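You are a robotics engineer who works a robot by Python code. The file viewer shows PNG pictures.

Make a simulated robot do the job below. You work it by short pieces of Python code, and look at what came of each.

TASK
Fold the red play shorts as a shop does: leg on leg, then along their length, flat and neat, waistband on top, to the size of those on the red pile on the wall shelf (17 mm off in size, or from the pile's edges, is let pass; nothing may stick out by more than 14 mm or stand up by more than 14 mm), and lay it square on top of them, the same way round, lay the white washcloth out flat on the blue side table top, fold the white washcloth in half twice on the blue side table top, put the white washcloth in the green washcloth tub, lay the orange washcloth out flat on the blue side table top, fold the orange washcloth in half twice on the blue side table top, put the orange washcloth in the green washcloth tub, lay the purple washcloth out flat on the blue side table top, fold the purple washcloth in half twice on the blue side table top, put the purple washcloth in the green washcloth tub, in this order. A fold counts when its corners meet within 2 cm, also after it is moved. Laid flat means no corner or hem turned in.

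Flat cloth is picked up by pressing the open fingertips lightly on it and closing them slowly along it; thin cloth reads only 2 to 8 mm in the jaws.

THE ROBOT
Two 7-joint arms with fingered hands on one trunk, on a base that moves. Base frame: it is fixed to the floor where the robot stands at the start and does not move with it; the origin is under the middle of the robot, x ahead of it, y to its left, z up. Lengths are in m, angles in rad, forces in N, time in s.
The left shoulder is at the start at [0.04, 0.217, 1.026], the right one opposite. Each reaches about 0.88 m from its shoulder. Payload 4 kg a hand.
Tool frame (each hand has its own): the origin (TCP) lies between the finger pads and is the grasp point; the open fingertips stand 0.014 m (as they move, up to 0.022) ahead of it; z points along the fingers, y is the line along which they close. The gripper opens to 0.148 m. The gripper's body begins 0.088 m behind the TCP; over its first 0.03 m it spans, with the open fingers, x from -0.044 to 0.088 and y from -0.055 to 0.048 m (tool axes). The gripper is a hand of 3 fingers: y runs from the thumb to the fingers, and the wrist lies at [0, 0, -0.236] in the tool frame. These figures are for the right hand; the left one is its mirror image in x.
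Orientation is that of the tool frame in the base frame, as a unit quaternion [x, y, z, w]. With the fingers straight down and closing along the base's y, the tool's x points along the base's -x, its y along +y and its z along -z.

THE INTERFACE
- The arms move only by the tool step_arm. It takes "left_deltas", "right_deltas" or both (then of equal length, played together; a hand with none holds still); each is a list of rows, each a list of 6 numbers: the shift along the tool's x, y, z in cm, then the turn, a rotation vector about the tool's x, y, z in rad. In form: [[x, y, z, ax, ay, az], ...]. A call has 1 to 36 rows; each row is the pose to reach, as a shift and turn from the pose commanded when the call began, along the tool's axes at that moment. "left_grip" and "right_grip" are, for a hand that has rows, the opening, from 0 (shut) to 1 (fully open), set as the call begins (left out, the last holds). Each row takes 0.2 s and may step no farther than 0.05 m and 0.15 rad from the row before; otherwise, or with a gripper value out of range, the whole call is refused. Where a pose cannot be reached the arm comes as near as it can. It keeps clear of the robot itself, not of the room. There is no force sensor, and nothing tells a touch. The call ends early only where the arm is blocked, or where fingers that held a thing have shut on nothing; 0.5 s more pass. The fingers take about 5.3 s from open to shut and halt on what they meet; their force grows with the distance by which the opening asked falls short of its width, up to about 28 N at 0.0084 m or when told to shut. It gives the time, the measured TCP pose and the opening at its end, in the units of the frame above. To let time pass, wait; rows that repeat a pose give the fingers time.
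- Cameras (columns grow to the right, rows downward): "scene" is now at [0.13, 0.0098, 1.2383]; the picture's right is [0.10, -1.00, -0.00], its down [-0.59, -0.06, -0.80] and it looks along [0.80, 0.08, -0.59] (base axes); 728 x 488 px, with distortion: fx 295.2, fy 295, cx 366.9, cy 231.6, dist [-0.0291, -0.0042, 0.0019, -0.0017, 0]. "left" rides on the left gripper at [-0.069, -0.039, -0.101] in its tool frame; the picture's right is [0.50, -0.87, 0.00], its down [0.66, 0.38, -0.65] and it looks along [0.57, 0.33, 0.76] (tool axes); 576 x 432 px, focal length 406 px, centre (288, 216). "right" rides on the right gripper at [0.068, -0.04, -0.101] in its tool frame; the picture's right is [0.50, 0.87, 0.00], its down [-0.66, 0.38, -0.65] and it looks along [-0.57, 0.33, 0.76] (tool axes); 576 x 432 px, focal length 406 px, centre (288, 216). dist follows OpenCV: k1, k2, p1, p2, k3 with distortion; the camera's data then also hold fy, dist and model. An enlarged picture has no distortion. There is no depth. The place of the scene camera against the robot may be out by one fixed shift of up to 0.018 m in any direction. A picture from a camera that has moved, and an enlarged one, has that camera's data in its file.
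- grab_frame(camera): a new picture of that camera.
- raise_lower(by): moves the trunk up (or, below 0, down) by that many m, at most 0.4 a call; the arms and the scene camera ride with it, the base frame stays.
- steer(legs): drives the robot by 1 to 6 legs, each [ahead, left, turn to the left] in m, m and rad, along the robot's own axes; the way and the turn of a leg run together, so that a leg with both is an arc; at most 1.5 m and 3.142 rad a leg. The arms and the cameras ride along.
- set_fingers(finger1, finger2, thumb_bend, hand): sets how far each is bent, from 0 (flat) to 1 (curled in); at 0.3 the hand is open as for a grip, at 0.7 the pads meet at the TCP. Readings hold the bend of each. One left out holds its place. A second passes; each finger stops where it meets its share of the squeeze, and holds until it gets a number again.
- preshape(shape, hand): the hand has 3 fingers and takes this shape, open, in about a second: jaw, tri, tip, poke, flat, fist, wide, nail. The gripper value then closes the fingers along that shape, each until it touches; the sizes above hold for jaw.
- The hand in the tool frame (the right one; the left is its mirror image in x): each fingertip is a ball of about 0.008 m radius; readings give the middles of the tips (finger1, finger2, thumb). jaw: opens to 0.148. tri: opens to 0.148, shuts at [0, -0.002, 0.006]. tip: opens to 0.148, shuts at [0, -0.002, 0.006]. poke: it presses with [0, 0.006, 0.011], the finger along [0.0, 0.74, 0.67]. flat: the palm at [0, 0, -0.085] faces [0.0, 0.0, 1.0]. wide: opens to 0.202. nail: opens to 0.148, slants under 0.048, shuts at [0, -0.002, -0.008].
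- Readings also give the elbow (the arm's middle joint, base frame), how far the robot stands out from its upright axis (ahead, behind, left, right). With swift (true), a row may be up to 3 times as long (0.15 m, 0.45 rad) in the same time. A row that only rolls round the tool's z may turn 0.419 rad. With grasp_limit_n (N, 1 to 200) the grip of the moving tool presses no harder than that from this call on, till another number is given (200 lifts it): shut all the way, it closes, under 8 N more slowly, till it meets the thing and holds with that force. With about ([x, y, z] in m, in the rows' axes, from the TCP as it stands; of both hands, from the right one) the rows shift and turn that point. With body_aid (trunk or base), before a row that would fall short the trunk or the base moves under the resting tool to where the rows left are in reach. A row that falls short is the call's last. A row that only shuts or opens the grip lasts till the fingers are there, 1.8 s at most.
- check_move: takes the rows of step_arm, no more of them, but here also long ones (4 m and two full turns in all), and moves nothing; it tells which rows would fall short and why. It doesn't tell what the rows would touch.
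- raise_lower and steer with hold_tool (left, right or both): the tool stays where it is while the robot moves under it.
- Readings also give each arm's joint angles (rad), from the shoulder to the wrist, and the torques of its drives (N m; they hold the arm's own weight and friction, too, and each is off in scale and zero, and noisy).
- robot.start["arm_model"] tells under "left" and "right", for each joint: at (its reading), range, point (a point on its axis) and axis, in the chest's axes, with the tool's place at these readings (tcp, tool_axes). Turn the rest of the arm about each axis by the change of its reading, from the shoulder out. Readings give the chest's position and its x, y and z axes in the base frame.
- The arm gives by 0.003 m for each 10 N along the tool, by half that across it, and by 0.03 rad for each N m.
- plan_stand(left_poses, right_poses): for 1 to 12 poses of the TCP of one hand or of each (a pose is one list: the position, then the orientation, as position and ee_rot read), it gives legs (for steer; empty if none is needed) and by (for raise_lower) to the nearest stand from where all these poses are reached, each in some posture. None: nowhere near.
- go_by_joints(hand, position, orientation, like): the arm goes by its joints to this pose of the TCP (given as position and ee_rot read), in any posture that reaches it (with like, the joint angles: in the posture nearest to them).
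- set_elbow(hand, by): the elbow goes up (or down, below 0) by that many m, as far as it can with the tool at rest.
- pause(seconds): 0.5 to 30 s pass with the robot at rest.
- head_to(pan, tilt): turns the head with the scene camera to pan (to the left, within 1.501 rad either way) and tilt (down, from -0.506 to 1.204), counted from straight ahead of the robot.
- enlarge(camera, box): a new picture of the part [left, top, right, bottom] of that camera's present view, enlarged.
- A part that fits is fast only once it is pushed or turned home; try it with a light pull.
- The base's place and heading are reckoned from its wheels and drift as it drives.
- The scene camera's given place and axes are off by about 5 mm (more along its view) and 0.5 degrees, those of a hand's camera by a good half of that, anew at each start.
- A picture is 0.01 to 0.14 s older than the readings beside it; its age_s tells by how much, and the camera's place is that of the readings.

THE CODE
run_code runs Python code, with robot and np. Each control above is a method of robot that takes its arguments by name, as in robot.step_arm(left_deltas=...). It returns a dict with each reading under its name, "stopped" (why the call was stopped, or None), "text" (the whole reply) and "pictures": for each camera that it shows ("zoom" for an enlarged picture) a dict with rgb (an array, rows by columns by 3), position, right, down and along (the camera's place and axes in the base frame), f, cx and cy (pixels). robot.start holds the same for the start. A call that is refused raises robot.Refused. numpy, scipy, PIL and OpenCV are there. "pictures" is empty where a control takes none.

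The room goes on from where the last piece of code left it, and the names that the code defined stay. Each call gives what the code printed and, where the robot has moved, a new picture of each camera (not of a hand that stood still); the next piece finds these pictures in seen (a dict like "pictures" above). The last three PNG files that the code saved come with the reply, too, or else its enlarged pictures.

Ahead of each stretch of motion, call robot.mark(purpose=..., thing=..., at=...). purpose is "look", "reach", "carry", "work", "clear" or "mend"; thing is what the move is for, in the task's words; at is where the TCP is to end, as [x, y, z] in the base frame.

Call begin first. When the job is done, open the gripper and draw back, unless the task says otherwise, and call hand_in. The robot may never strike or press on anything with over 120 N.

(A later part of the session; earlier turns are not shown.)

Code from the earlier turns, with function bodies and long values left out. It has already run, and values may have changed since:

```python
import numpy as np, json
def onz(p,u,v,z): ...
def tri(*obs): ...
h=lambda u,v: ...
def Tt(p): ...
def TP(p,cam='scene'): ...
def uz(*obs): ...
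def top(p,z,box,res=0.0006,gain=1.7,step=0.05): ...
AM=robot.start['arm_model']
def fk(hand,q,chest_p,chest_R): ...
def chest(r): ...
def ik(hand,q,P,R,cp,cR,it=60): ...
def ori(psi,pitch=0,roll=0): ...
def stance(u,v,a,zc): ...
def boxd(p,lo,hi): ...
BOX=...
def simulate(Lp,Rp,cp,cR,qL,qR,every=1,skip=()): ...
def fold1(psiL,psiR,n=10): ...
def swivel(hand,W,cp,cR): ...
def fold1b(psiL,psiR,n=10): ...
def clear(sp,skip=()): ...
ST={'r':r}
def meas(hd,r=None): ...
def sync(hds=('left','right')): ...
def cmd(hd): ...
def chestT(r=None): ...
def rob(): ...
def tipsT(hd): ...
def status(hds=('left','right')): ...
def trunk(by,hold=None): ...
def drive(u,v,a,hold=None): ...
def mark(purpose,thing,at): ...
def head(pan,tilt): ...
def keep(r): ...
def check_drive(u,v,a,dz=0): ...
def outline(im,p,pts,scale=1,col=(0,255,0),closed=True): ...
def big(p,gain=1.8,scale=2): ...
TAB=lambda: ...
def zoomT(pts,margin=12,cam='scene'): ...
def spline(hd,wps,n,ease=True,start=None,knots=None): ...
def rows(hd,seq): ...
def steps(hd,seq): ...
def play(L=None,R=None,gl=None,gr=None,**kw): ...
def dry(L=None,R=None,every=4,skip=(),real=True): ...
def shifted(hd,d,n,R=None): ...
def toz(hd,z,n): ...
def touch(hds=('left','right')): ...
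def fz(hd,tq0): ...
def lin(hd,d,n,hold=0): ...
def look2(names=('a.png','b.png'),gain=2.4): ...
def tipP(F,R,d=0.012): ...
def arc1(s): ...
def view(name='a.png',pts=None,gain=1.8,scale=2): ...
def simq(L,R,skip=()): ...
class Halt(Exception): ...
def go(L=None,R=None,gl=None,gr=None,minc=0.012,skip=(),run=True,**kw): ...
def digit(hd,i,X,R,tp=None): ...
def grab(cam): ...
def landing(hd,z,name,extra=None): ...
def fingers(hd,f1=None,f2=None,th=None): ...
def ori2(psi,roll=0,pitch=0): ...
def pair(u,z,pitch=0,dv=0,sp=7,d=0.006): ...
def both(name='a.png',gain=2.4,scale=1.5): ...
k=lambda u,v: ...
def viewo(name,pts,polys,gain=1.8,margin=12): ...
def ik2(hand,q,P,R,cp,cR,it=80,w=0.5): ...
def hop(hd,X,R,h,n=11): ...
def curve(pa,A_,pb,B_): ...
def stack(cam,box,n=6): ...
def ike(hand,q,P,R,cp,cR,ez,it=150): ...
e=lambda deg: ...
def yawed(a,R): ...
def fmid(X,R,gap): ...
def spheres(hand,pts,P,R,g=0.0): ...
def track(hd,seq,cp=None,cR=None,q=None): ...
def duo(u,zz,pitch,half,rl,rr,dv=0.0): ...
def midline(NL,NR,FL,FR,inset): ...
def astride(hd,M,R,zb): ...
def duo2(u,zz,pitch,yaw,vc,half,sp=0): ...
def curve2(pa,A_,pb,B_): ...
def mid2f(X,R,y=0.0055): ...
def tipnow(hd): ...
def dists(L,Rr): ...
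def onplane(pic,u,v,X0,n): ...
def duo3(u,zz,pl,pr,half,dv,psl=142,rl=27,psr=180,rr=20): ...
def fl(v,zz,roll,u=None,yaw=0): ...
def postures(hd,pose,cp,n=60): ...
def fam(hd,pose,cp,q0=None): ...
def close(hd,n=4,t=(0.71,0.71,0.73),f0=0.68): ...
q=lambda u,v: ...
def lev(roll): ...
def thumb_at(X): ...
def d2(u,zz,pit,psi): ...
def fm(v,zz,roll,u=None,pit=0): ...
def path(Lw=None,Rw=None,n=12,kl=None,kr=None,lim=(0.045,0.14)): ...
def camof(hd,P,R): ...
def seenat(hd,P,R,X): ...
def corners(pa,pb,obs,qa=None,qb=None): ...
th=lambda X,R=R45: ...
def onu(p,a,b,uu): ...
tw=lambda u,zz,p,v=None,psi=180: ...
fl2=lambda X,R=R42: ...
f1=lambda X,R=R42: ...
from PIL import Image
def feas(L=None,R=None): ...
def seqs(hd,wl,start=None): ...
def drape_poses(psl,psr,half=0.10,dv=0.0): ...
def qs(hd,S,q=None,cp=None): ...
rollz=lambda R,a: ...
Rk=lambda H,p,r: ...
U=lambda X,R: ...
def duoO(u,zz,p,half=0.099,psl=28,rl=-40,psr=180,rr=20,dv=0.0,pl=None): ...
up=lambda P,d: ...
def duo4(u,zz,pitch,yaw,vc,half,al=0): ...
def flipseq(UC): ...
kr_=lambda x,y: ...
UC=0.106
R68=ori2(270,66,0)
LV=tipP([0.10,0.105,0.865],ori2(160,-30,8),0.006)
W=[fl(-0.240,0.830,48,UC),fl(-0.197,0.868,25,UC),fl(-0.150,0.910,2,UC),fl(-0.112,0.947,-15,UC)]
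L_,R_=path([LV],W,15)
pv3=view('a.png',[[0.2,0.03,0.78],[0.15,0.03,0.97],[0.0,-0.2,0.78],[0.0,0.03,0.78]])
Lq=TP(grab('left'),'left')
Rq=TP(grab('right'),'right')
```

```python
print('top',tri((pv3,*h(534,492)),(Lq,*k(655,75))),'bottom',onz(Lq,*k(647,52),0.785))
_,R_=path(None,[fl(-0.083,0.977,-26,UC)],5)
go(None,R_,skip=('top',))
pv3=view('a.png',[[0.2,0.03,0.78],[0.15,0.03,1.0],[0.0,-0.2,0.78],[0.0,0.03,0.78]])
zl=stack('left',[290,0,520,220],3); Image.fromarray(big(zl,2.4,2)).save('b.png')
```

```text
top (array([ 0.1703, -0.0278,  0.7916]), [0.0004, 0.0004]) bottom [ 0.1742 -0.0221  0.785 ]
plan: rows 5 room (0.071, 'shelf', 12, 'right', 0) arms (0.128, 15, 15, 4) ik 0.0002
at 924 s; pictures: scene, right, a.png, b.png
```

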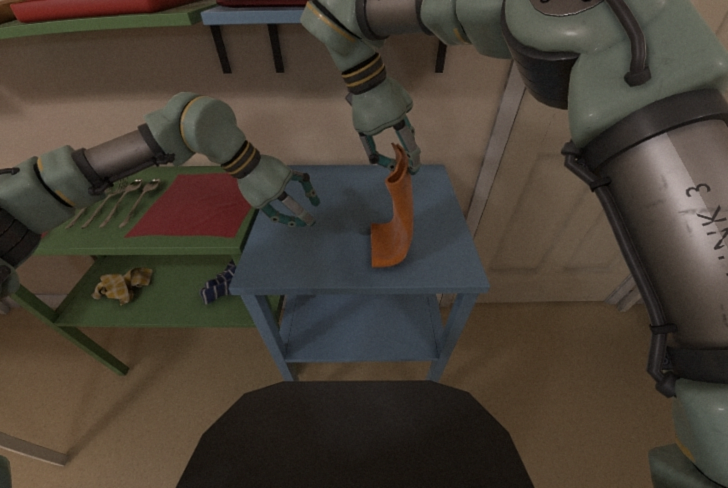

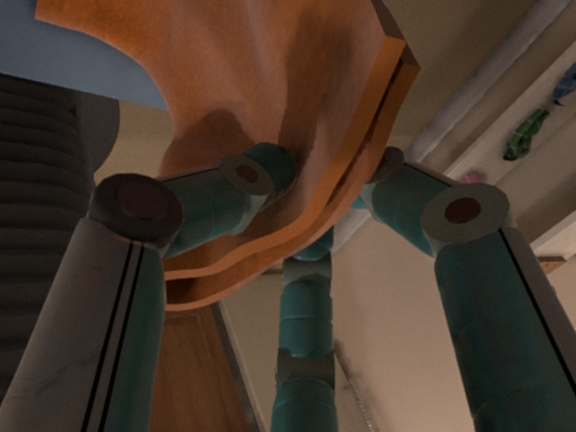

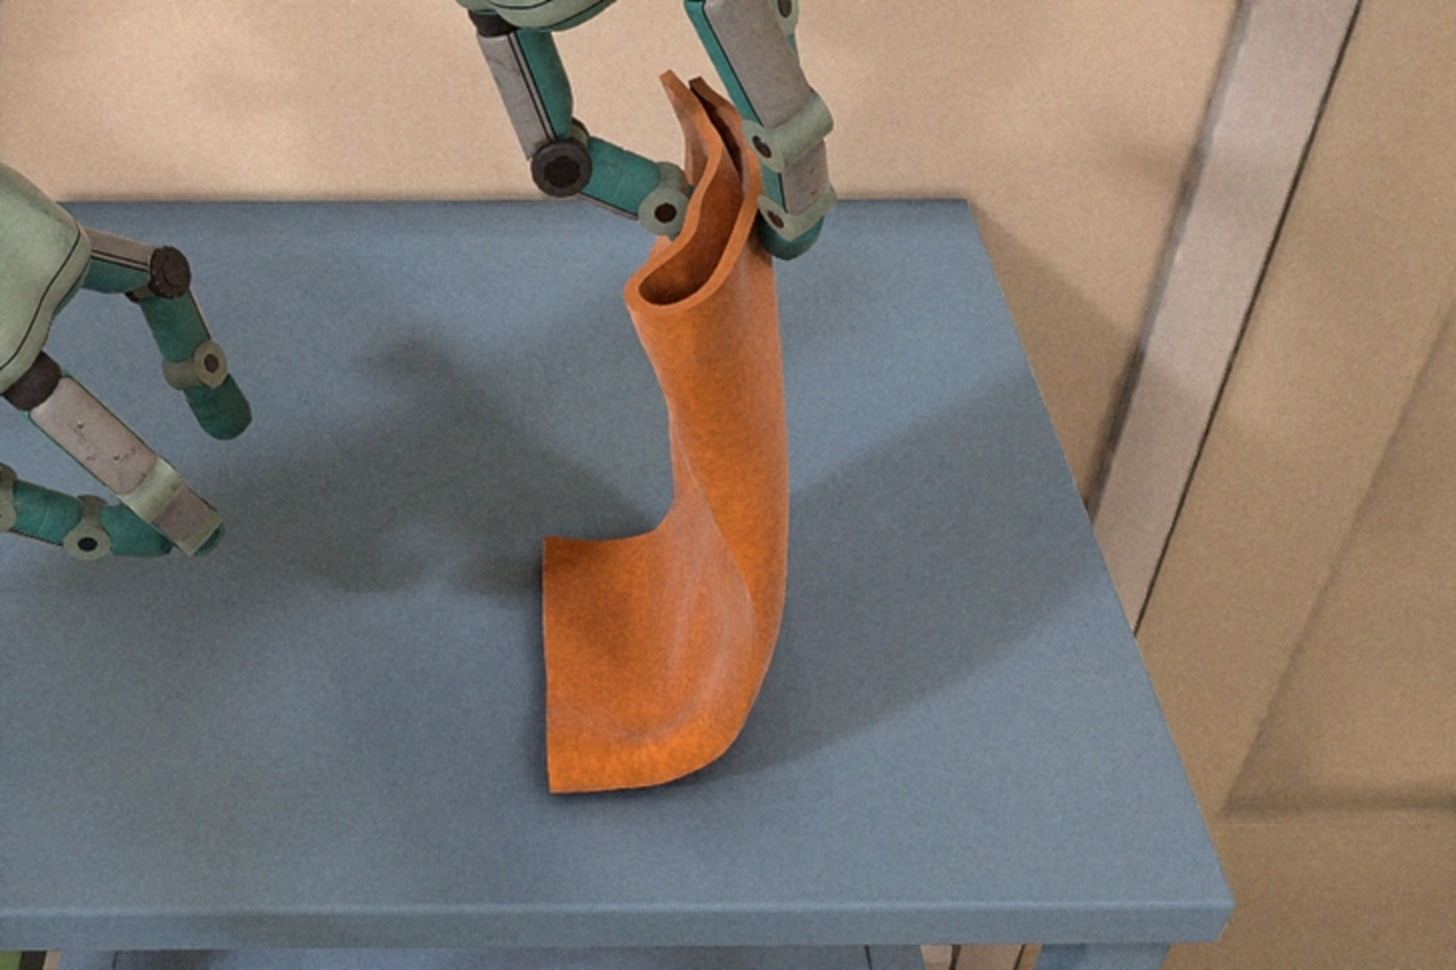

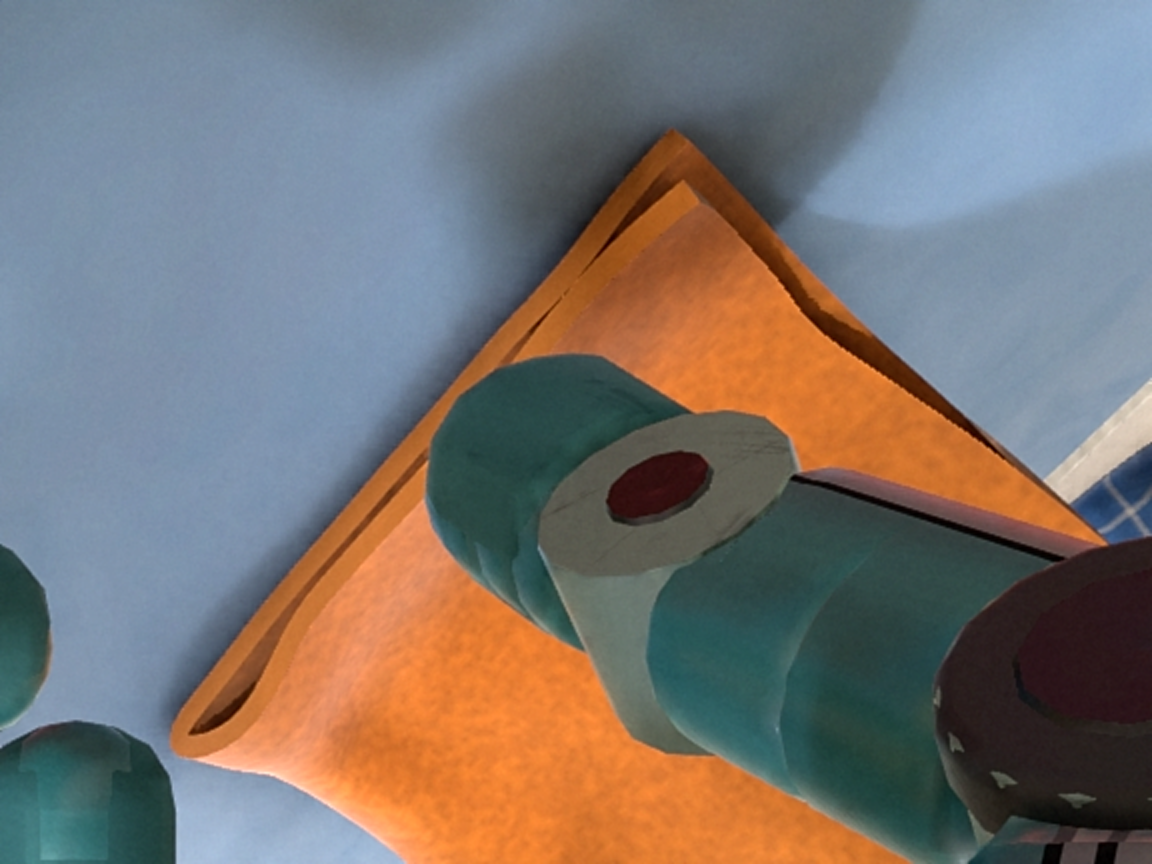

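```python
Rq=TP(grab('right'),'right')
t=tri((pv3,*h(545,538)),(zl,*h(700,203))); print('top',t)
print('bottom upper',onz(zl,*h(688,145),0.786),onz(zl,*h(688,145),0.788),'lower',onz(zl,*h(672,128),0.781),onz(zl,*h(672,128),0.783))
print('tube end',tri((pv3,*h(550,792)),(zl,*h(172,745))))
print('held corners',tri((pv3,*h(667,72)),(Rq,396,38)),tri((pv3,*h(697,79)),(Rq,412,62)),'pinch',meas('right')[0]+0.006*meas('right')[1][:,2])
```

```text
top (array([ 0.1685, -0.0239,  0.7932]), [0.0009, 0.0009])
bottom upper [ 0.174  -0.0232  0.786 ] [ 0.1738 -0.0204  0.788 ] lower [ 0.1746 -0.0242  0.781 ] [ 0.1744 -0.0214  0.783 ]
tube end (array([ 0.0452, -0.0236,  0.7832]), [0.0007, 0.0007])
held corners (array([ 0.1634, -0.0596,  0.9951]), [0.0003, 0.0003]) (array([ 0.1606, -0.069 ,  0.9941]), [0.0002, 0.0002]) pinch [ 0.1077 -0.0817  0.9757]
at 924 s; pictures: none, as the robot has not moved
```

```python
W=[fl(-0.114,0.945,-20,UC+0.001),fl(-0.141,0.908,-14,UC+0.002),fl(-0.138,0.887,-11,UC+0.003),fl(-0.106,0.873,-11,UC+0.004),fl(-0.073,0.844,-11,UC+0.005),fl(-0.059,0.822,-8,UC+0.005)]
_,R_=path(None,W,15)
go(None,R_,skip=('top',))
pv3=view('a.png',[[0.2,0.03,0.78],[0.15,0.03,0.88],[0.0,-0.2,0.78],[0.0,0.03,0.78]])
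both('b.png',2.2)
Lq=TP(grab('left'),'left'); Rq=TP(grab('right'),'right')
```

```text
plan: rows 15 room (0.07, 'shelf', 12, 'right', 2) arms (0.092, 17, 15, 14) ik 0.0001
at 928 s; pictures: scene, right, a.png, b.png
```

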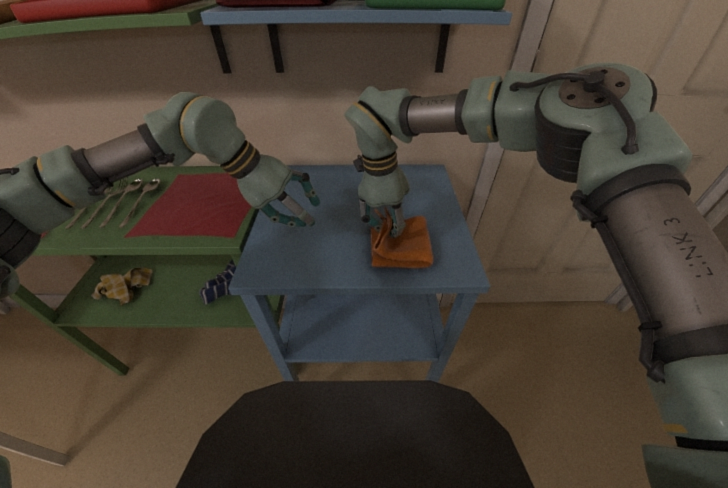

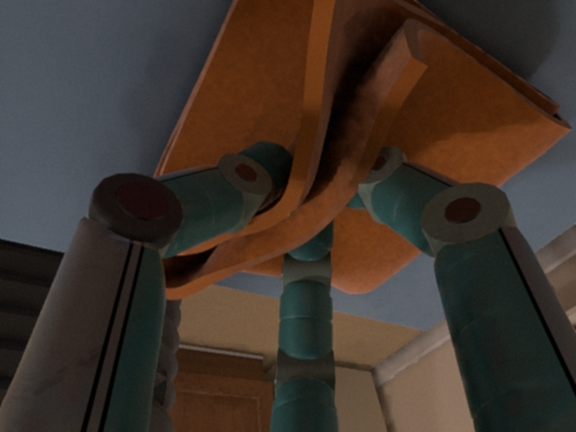

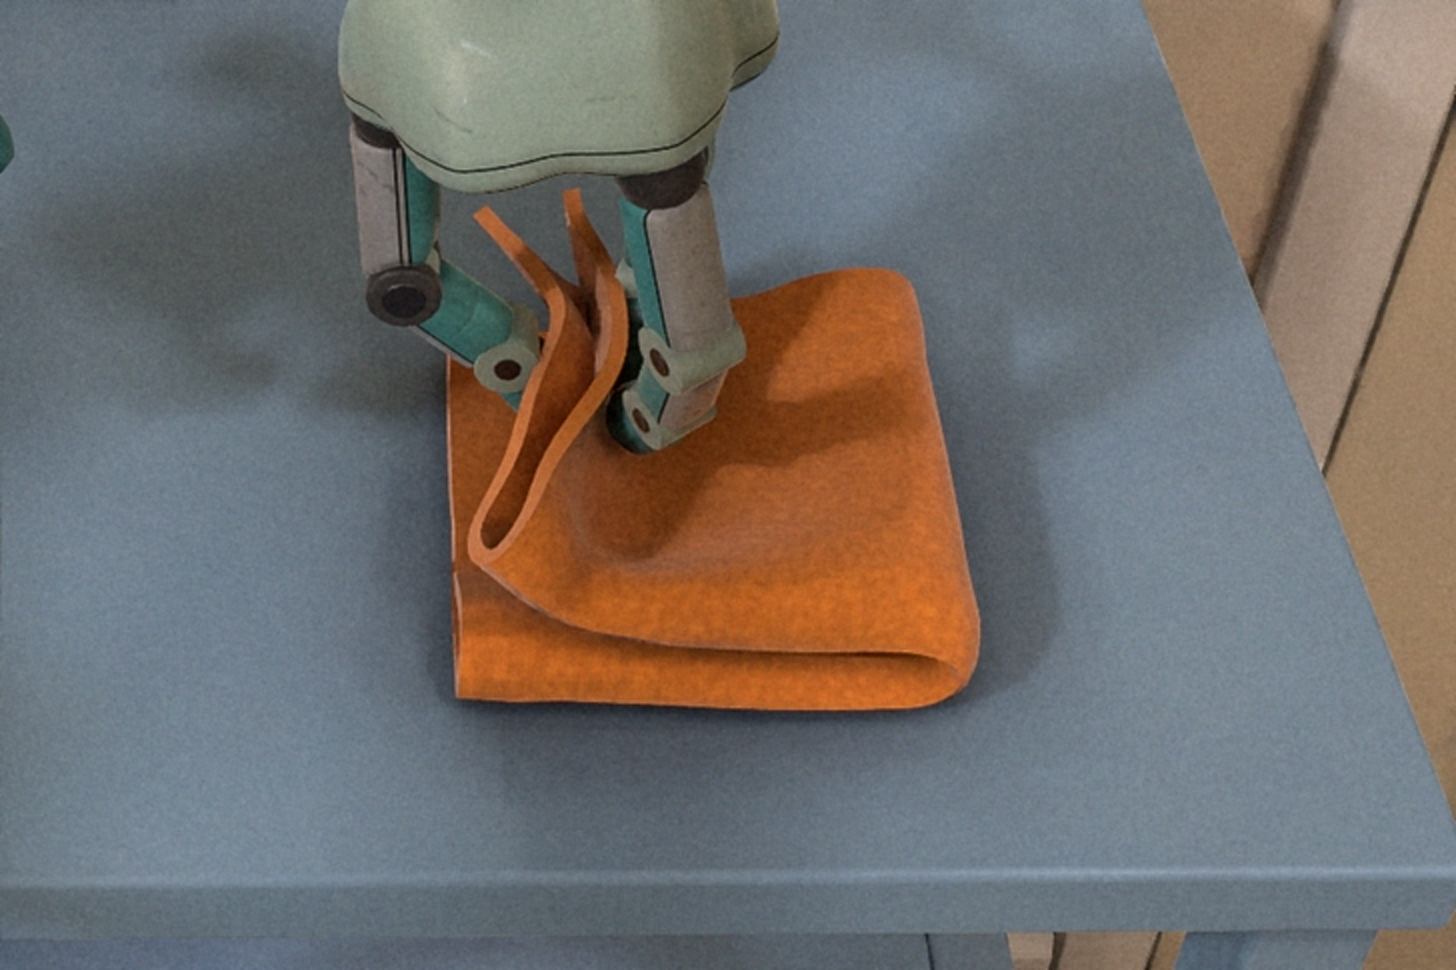

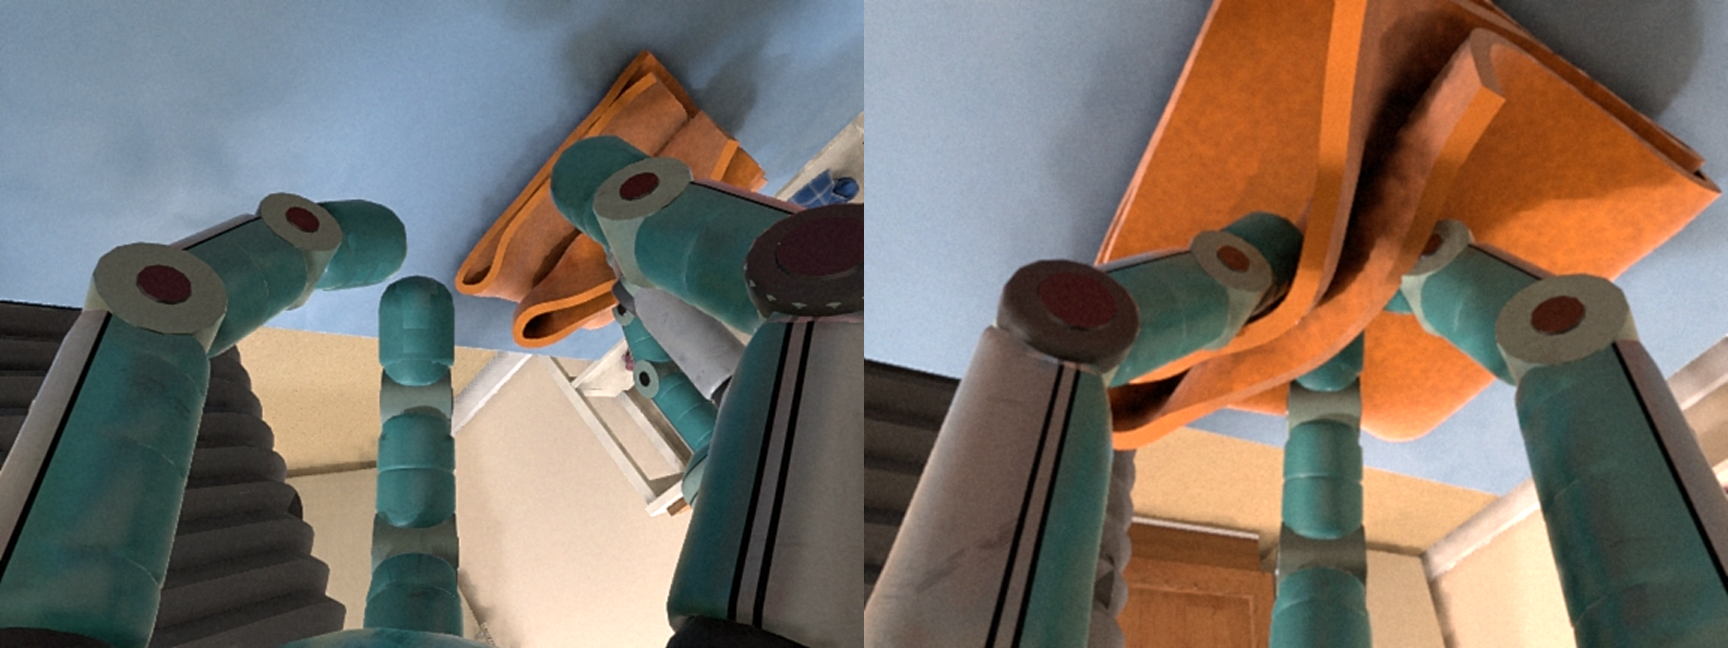

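```python
print('held tube end',tri((pv3,*h(480,562)),(Lq,*k(516,337))))
print('outer corner',tri((pv3,*h(572,190)),(Rq,*kr_(1490,97))),'inner corner',tri((pv3,*h(482,210)),(Lq,*k(732,142))))
print('lying tube end',tri((pv3,*h(457,697)),(Lq,*k(456,287))),'top corner',onz(Lq,*k(655,75),0.7925),'bottom',onz(Lq,*k(646,52),0.782))
print('nose',onz(pv3,*h(975,650),0.795),onz(pv3,*h(915,290),0.795))
print('far hems',[np.round(onz(Rq,*kr_(*p_),z_),4) for p_,z_ in (((1520,50),0.80),((1718,190),0.803),((1700,155),0.785))])
```

```text
held tube end (array([ 0.0532, -0.0286,  0.8251]), [0.0008, 0.0008])
outer corner (array([ 0.1661, -0.0541,  0.8417]), [0.0005, 0.0005]) inner corner (array([ 0.1685, -0.0316,  0.8335]), [0.0001, 0.0001])
lying tube end (array([ 0.0458, -0.0236,  0.7856]), [0.0006, 0.0006]) top corner [ 0.1698 -0.0251  0.7925] bottom [ 0.1743 -0.0251  0.782 ]
nose [ 0.051  -0.1459  0.795 ] [ 0.1804 -0.1514  0.795 ]
far hems [array([ 0.169 , -0.0795,  0.8   ]), array([ 0.1682, -0.1512,  0.803 ]), array([ 0.171 , -0.1574,  0.785 ])]
at 928 s; pictures: none, as the robot has not moved
```

```python
_,R_=path(None,[fl(-0.0538,0.8058,-2,UC+0.005)],4)
go(None,R_,skip=('top',))
touch(['right'])
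mark('clear','orange washcloth',[UC,-0.06,0.86])
fingers('right',0.69,0.69,0.55); fingers('right',0.69,0.69,0.42)
pv3=view('a.png',[[0.2,0.03,0.78],[0.15,0.03,0.88],[0.0,-0.2,0.78],[0.0,0.03,0.78]])
both('b.png',2.2)
```

```text
plan: rows 4 room (0.108, 'shelf', 12, 'right', 0) arms (0.093, 17, 15, 0) ik 0.0001
  right zc 0.8118 err [ 2.1 -0.4 -0.7] rot [-0.001 -0.004 -0.001] tips z [0.8042 0.8047 0.8038] gap 0.0055 tq [23.52, 0.95, 7.63, -2.55, 0.05]
at 931 s; pictures: scene, right, a.png, b.png
```

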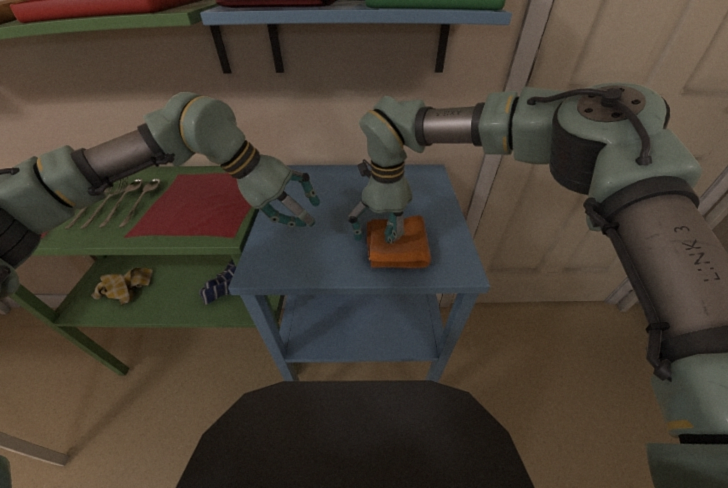

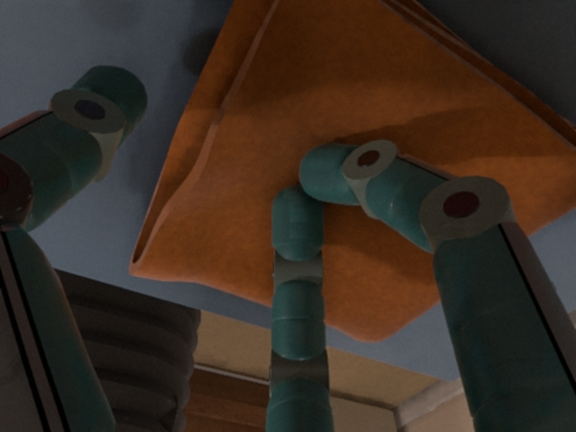

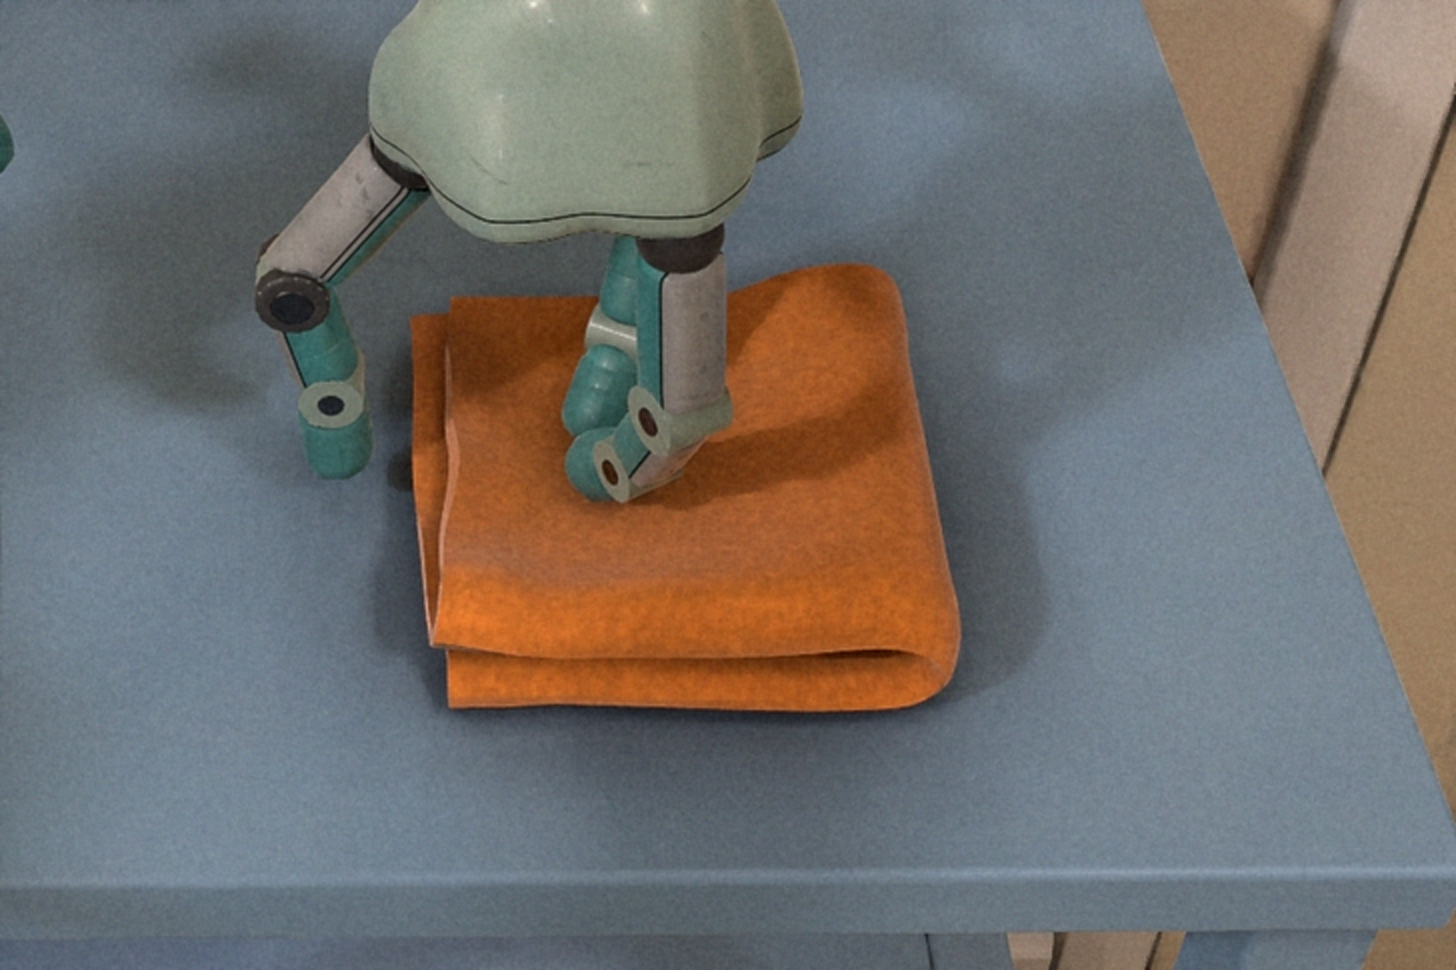

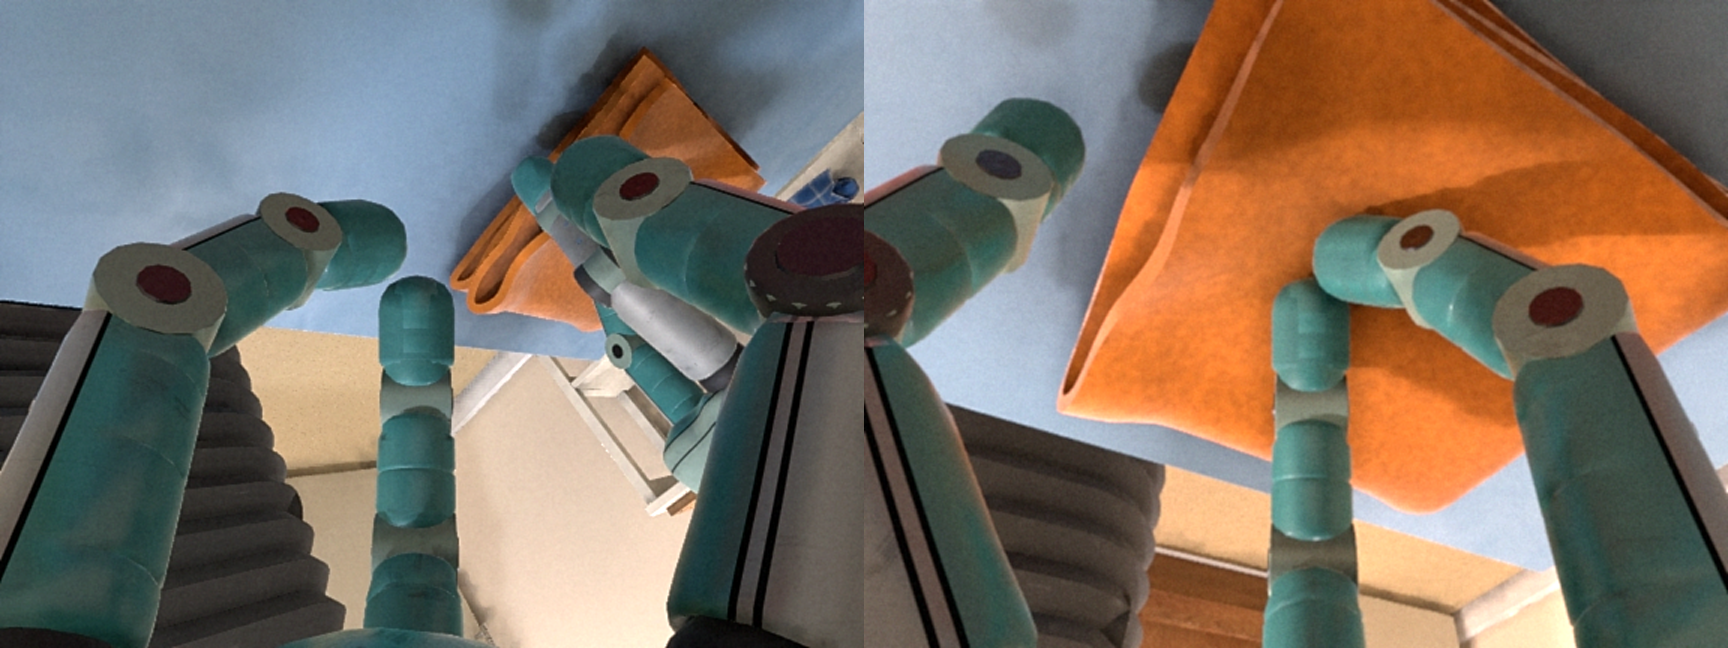

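```python
import inspect
status()
```

```text
left tcp [0.1006 0.1075 0.8699] err mm [ 1.3 -0.5 -0.2] rot 0.003 gap 0.0326 bend [0.68, 0.68, 0.52] 
   q [1.559, 0.703, -1.429, 1.644, -1.773, 1.424, 0.124] elb [-0.119  0.43   1.038] (0.134, 'shelf', 12)
right tcp [ 0.1133 -0.0537  0.8108] err mm [ 2.3 -0.1 -1. ] rot 0.004 gap 0.0497 bend [0.69, 0.69, 0.43] 
   q [1.817, 0.185, -1.988, 1.285, -1.716, 1.576, -1.033] elb [-0.063 -0.257  1.115] (0.091, 'top', 15)
arms 0.095 t 930.5 chest z 1.0375 robot [-0.4572  0.001  -0.007 ] stopped None
at 931 s; pictures: none, as the robot has not moved
```

```python
print(BOX)
both('a.png',1.8)
```

```text
{'shelf': ([0.232, -0.25, 1.168], [0.46, 1.2, 1.192]), 'wall': ([0.452, -2, 0], [1, 2, 3]), 'top': ([0, -0.253, 0.752], [0.45, 0.256, 0.78]), 'brL': ([0.42, 0.18, 1.04], [0.46, 0.21, 1.17]), 'brR': ([0.42, -0.21, 1.04], [0.46, -0.18, 1.17]), 'legL': ([0.015, 0.19, 0], [0.065, 0.24, 0.76]), 'legR': ([0.015, -0.24, 0], [0.065, -0.19, 0.76]), 'low': ([0.015, -0.235, 0.395], [0.44, 0.235, 0.42]), 'gtop': ([0.105, 0.264, 0.748], [0.45, 1.1, 0.781]), 'tubF': ([0.2434, -0.24, 1.19], [0.248, -0.011, 1.275]), 'tubB': ([0.438, -0.24, 1.19], [0.445, -0.011, 1.275]), 'tubL': ([0.2434, -0.016, 1.19], [0.445, -0.011, 1.275]), 'tubR': ([0.2434, -0.24, 1.19], [0.445, -0.235, 1.275])}
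at 931 s; pictures: a.png
```

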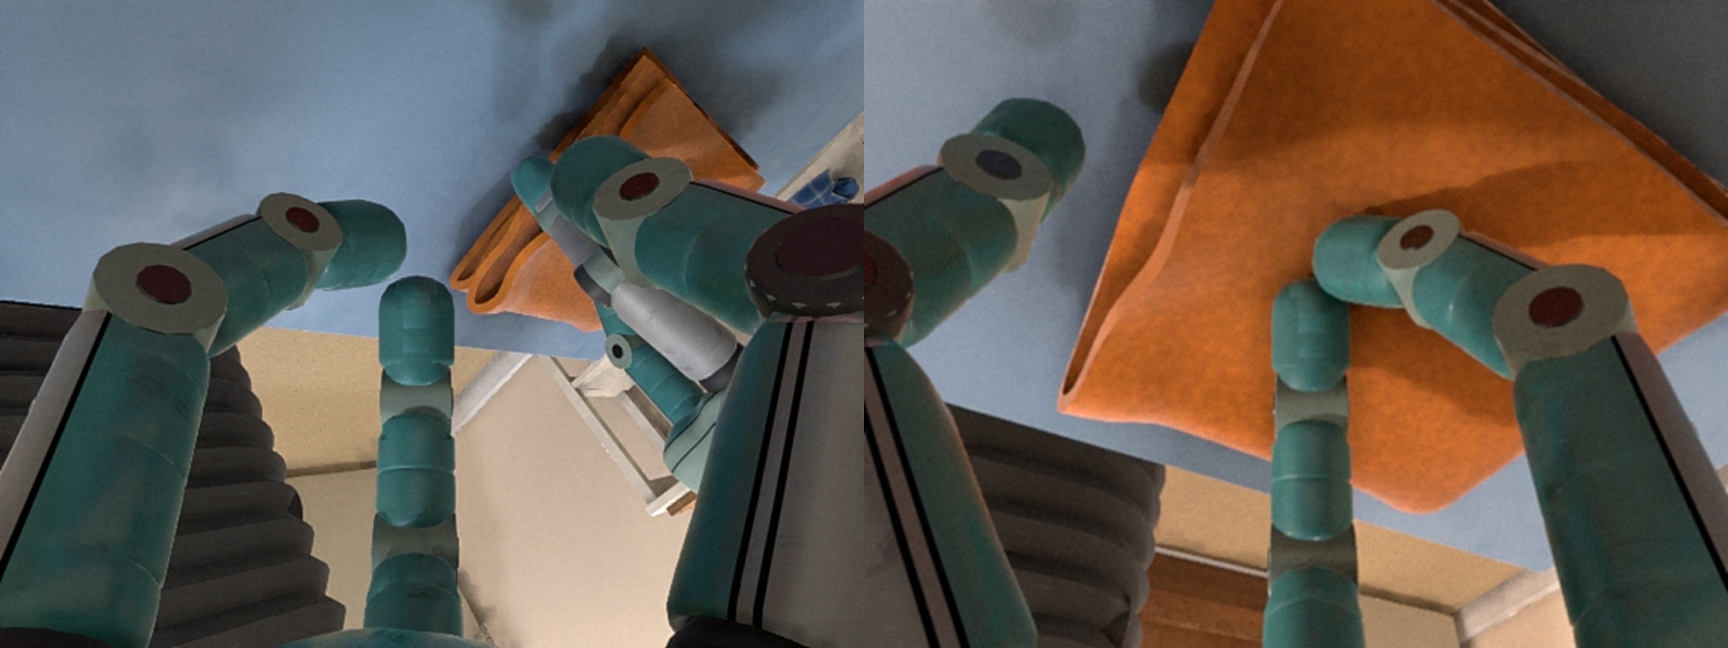

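```python
mark('clear','orange washcloth',[0.111,-0.060,0.86])
L,R=path(None,[fl(-0.054,0.825,-2,0.111),fl(-0.066,0.862,0,0.108)],6)
go(None,R)
status()
pl=TP(grab('left'),'left'); pr=TP(grab('right'),'right')
both('a.png',1.8)
ps=view('b.png',[[0.02,0.03,0.78],[0.2,0.03,0.78],[0.2,-0.17,0.78],[0.02,-0.17,0.78]],1.6)
```

```text
plan: rows 6 room (0.085, 'shelf', 12, 'right', 5) arms (0.096, 17, 15, 0) ik 0.0002
left tcp [0.1006 0.1075 0.8699] err mm [ 1.3 -0.5 -0.2] rot 0.003 gap 0.0326 bend [0.68, 0.68, 0.52] 
   q [1.559, 0.703, -1.429, 1.644, -1.773, 1.424, 0.124] elb [-0.119  0.43   1.038] (0.134, 'shelf', 12)
right tcp [ 0.1096 -0.0655  0.8665] err mm [ 1.6  0.5 -1.5] rot 0.007 gap 0.0497 bend [0.69, 0.69, 0.43] 
   q [1.911, 0.237, -1.96, 1.316, -1.67, 1.642, -1.093] elb [-0.074 -0.275  1.148] (0.088, 'shelf', 12)
arms 0.122 t 932.1 chest z 1.0375 robot [-0.4572  0.001  -0.007 ] stopped None
at 932 s; pictures: scene, right, a.png, b.png
```

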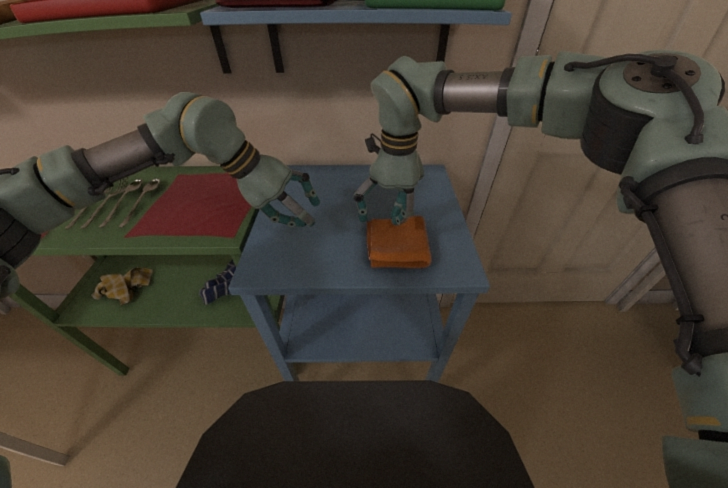

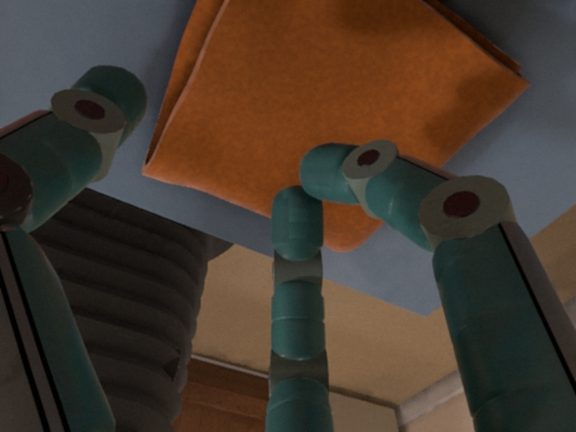

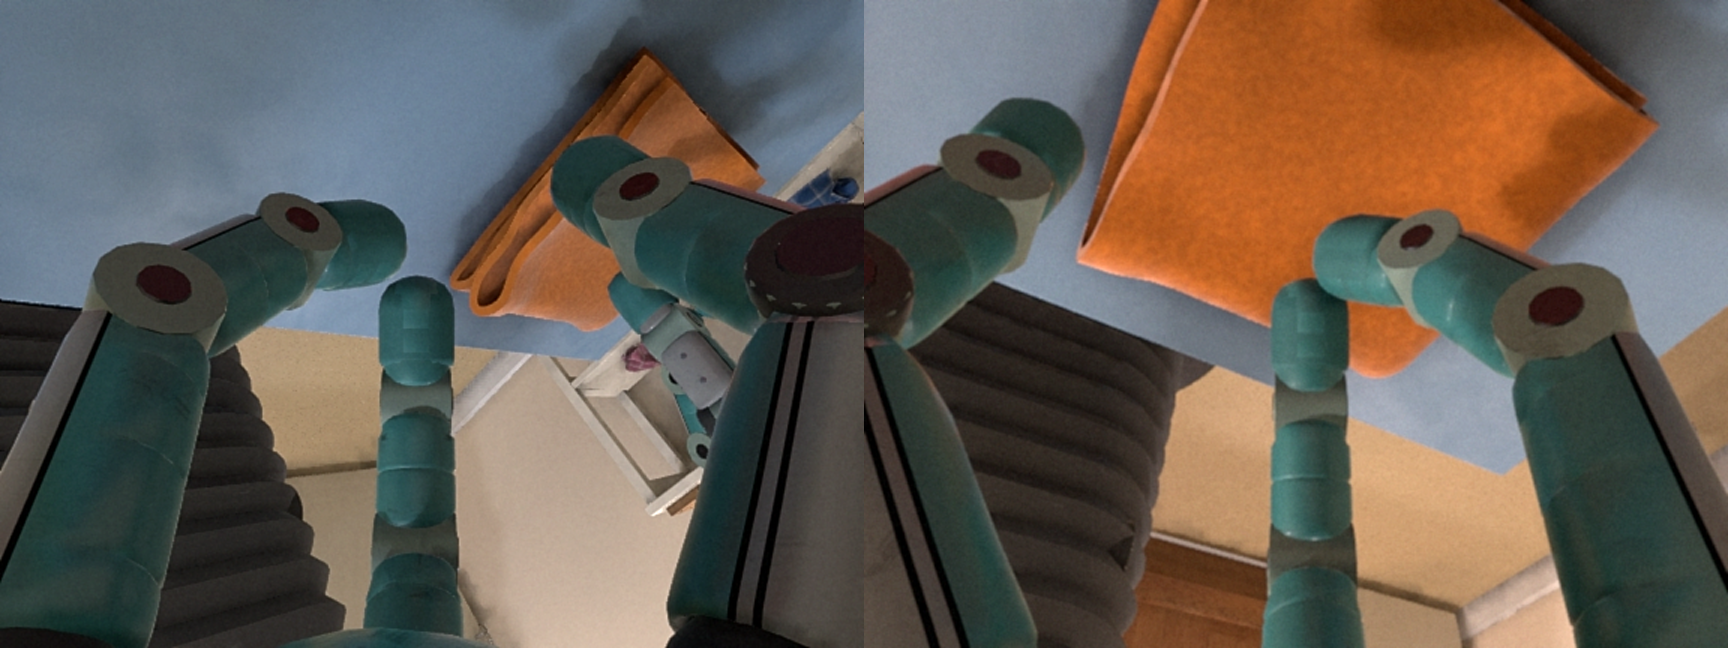

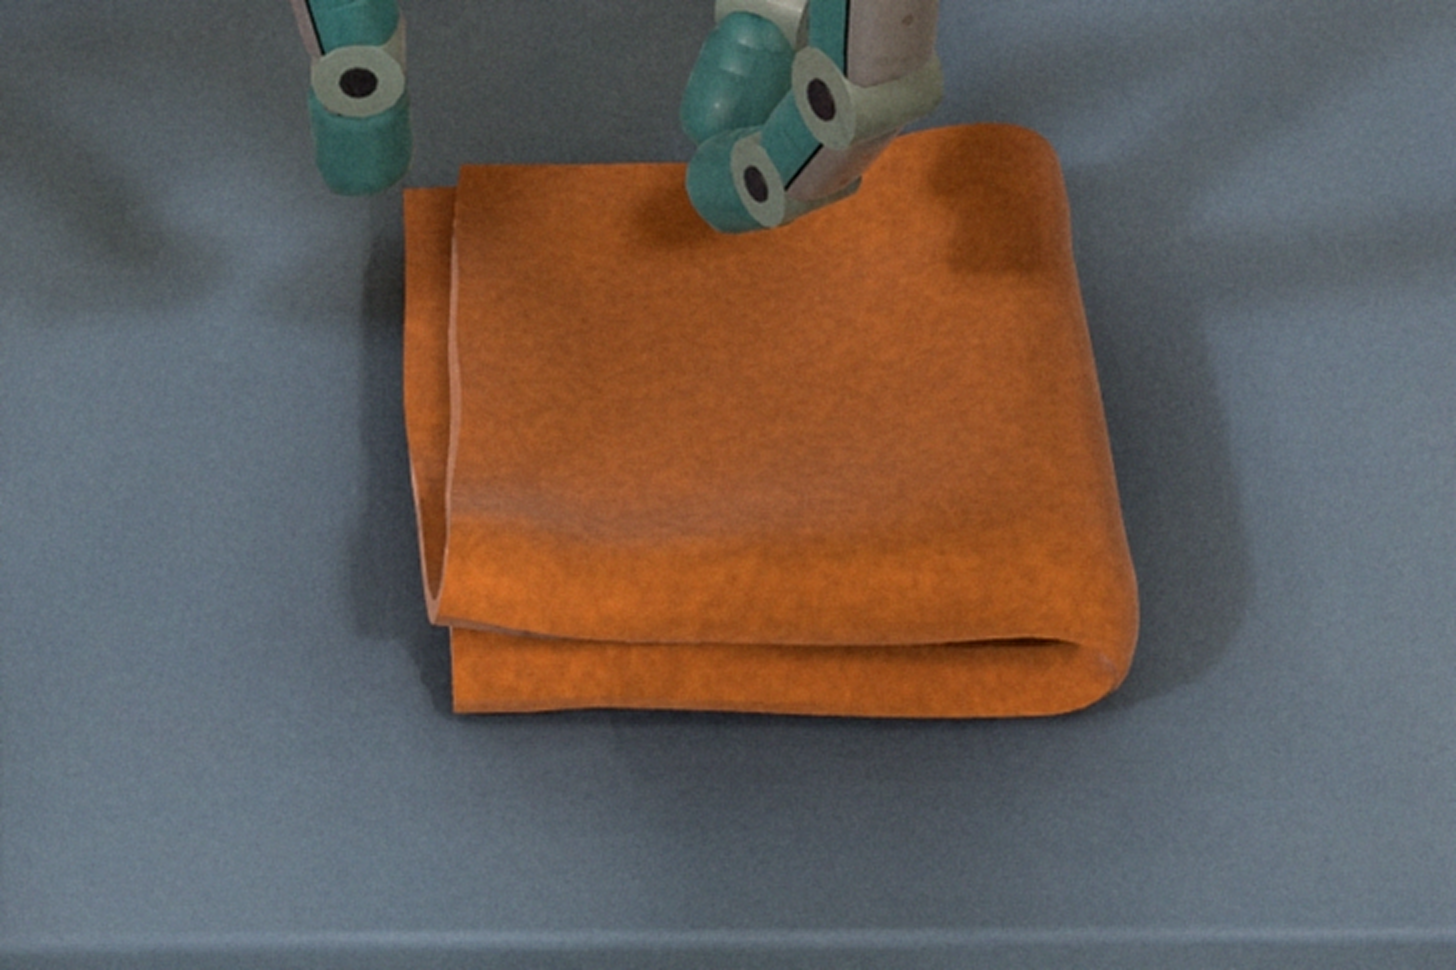

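```python
pz=stack('left',[385,10,481,106],6); Image.fromarray(big(pz,3.0,2)).save('a.png'); print(pz['rgb'].shape)
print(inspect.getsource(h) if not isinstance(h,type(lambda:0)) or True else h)
print(ps['rgb'].shape)
for nm,(x,y),z in [('inner',(405,188),0.792),('outer',(462,166),0.797),('nearL',(436,622),0.80),('botL',(453,712),0.785),('noseN',(1135,640),0.795),('noseF',(1055,150),0.795)]:
    print(nm,np.round(onz(ps,*h(x,y),z),4))
```

```text
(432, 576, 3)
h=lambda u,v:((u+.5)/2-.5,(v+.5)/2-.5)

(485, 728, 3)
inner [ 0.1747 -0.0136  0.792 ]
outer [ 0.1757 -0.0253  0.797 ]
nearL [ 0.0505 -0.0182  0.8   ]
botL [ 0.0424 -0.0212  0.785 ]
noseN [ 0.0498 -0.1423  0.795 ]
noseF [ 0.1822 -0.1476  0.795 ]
at 932 s; pictures: a.png
```

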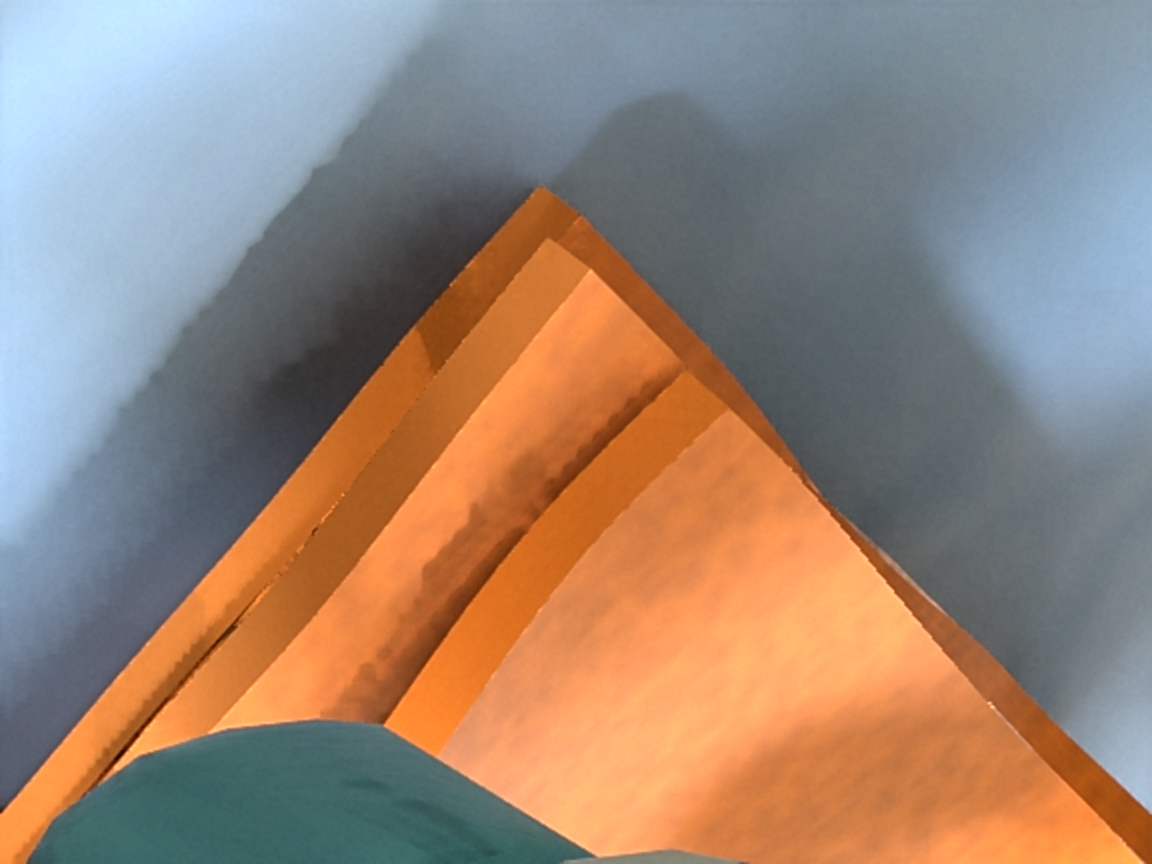

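```python
print(np.round(AM['right']['range'],2).tolist()); print(np.round(AM['left']['range'],2).tolist())
print({k:v for k,v in ST['r'].items() if 'stand' in k or 'ahead' in k or 'out' in k})
for v in(-0.17,-0.1,-0.03,0.04):
    for p in(40,50,58):
        S=spline('right',[tipP([0.0,v-0.02,0.87],ori2(215,0,25),0.006),tipP([-0.05,v,0.80],ori2(180,0,p),0.006),tipP([-0.035,v,0.752],ori2(180,0,p),0.006),tipP([-0.008,v,0.752],ori2(180,0,p),0.006),tipP([-0.008,v,0.786],ori2(180,0,p),0.006)],24)
        Q=qs('right',S); print(v,p,feas(None,S),np.round(Q[-1],2),round(Q[:,-1].max(),4))
```

```text
[[-1.15, 2.97], [-0.4, 2.57], [-2.57, 2.57], [0.03, 2.51], [-2.86, 2.86], [-2.86, 2.86], [-3.0, 3.0]]
[[-1.15, 2.97], [-0.4, 2.57], [-2.57, 2.57], [0.03, 2.51], [-2.86, 2.86], [-2.86, 2.86], [-3.0, 3.0]]
{'stands out': [0.66, 0.28, 0.5, 0.35], "left joints allow a turn about the tool's z of": [2.967, -2.967], "right joints allow a turn about the tool's z of": [4.189, -1.92], 'right hand out of reach, approached as far as the arm can': 'row 10 (row 10: the arm would meet the other arm; short by 0.013 m and 0.087 rad)'}
-0.17 40 ['right hand would fall short: row 15, 16, 17, 18, 19, 20, 21, 22, 23, 24 (row 15: joint 4 at its end (1 is at the shoulder); short by 0.006 m and 0.035'] [ 2.07  0.41 -2.54  2.48 -2.83  1.44  2.01  0.06] 0.1046
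-0.17 50 ['right hand would fall short: row 14, 15, 16, 17, 18, 19, 20, 21, 22, 23, 24 (row 14: joint 4 at its end (1 is at the shoulder); short by 0.005 m and 0'] [ 2.08  0.1  -2.54  2.48 -2.83  1.67  2.41  0.11] 0.1601
-0.17 58 ['right hand would fall short: row 14, 15, 16, 17, 18, 19, 20, 21, 22, 23, 24 (row 14: joint 4 at its end (1 is at the shoulder); short by 0.012 m and 0'] [ 2.11 -0.37 -2.54  2.48 -2.83  1.75  2.97  0.17] 0.1903
-0.1 40 ['right hand would fall short: row 16, 17, 18, 19, 20, 21, 22 (row 16: joint 4 at its end (1 is at the shoulder); short by 0.005 m and 0.017 rad; anothe'] [ 2.11  0.1  -2.53  2.44 -2.83  1.36  2.25  0.01] 0.0488
-0.1 50 ['right hand would fall short: row 15, 16, 17, 18, 19, 20, 21, 22, 23, 24 (row 15: joint 4 at its end (1 is at the shoulder); short by 0.008 m and 0.052'] [ 2.1  -0.13 -2.54  2.48 -2.83  1.61  2.5   0.07] 0.0878
-0.1 58 ['right hand would fall short: row 14, 15, 16, 17, 18, 19, 20, 21, 22, 23, 24 (row 14: joint 4 at its end (1 is at the shoulder); short by 0.004 m and 0'] [ 2.1  -0.37 -2.54  2.48 -2.83  1.74  2.78  0.09] 0.1275
-0.03 40 ok [ 2.01  0.02 -2.3   2.32 -2.73  1.5   2.08  0.  ] 0.0019
-0.03 50 ["right hand would fall short: row 19, 20, 21, 22, 23, 24 (row 19: the arm would meet the robot's body; short by 0.006 m and 0.017 rad; another posture "] [ 2.15 -0.31 -2.54  2.37 -2.83  1.48  2.56  0.01] 0.0389
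-0.03 58 ['right hand would fall short: row 17, 18, 19, 20, 21, 22, 23, 24 (row 17: joint 4, 5 at its end (1 is at the shoulder); short by 0.012 m and 0.087 rad;'] [ 2.09 -0.37 -2.54  2.39 -2.83  1.71  2.61  0.06] 0.1006
0.04 40 ok [ 1.82 -0.03 -2.04  2.15 -2.75  1.78  1.77  0.  ] 0.0002
0.04 50 ok [ 2.02 -0.29 -2.32  2.2  -2.76  1.64  2.22  0.  ] 0.0002
0.04 58 ["right hand would fall short: row 19, 20, 21, 22, 23, 24 (row 19: the arm would meet the robot's body; short by 0.013 m and 0.07 rad; another posture o"] [ 2.02 -0.37 -2.41  2.21 -2.83  1.78  2.34  0.03] 0.0856
at 932 s; pictures: scene
```

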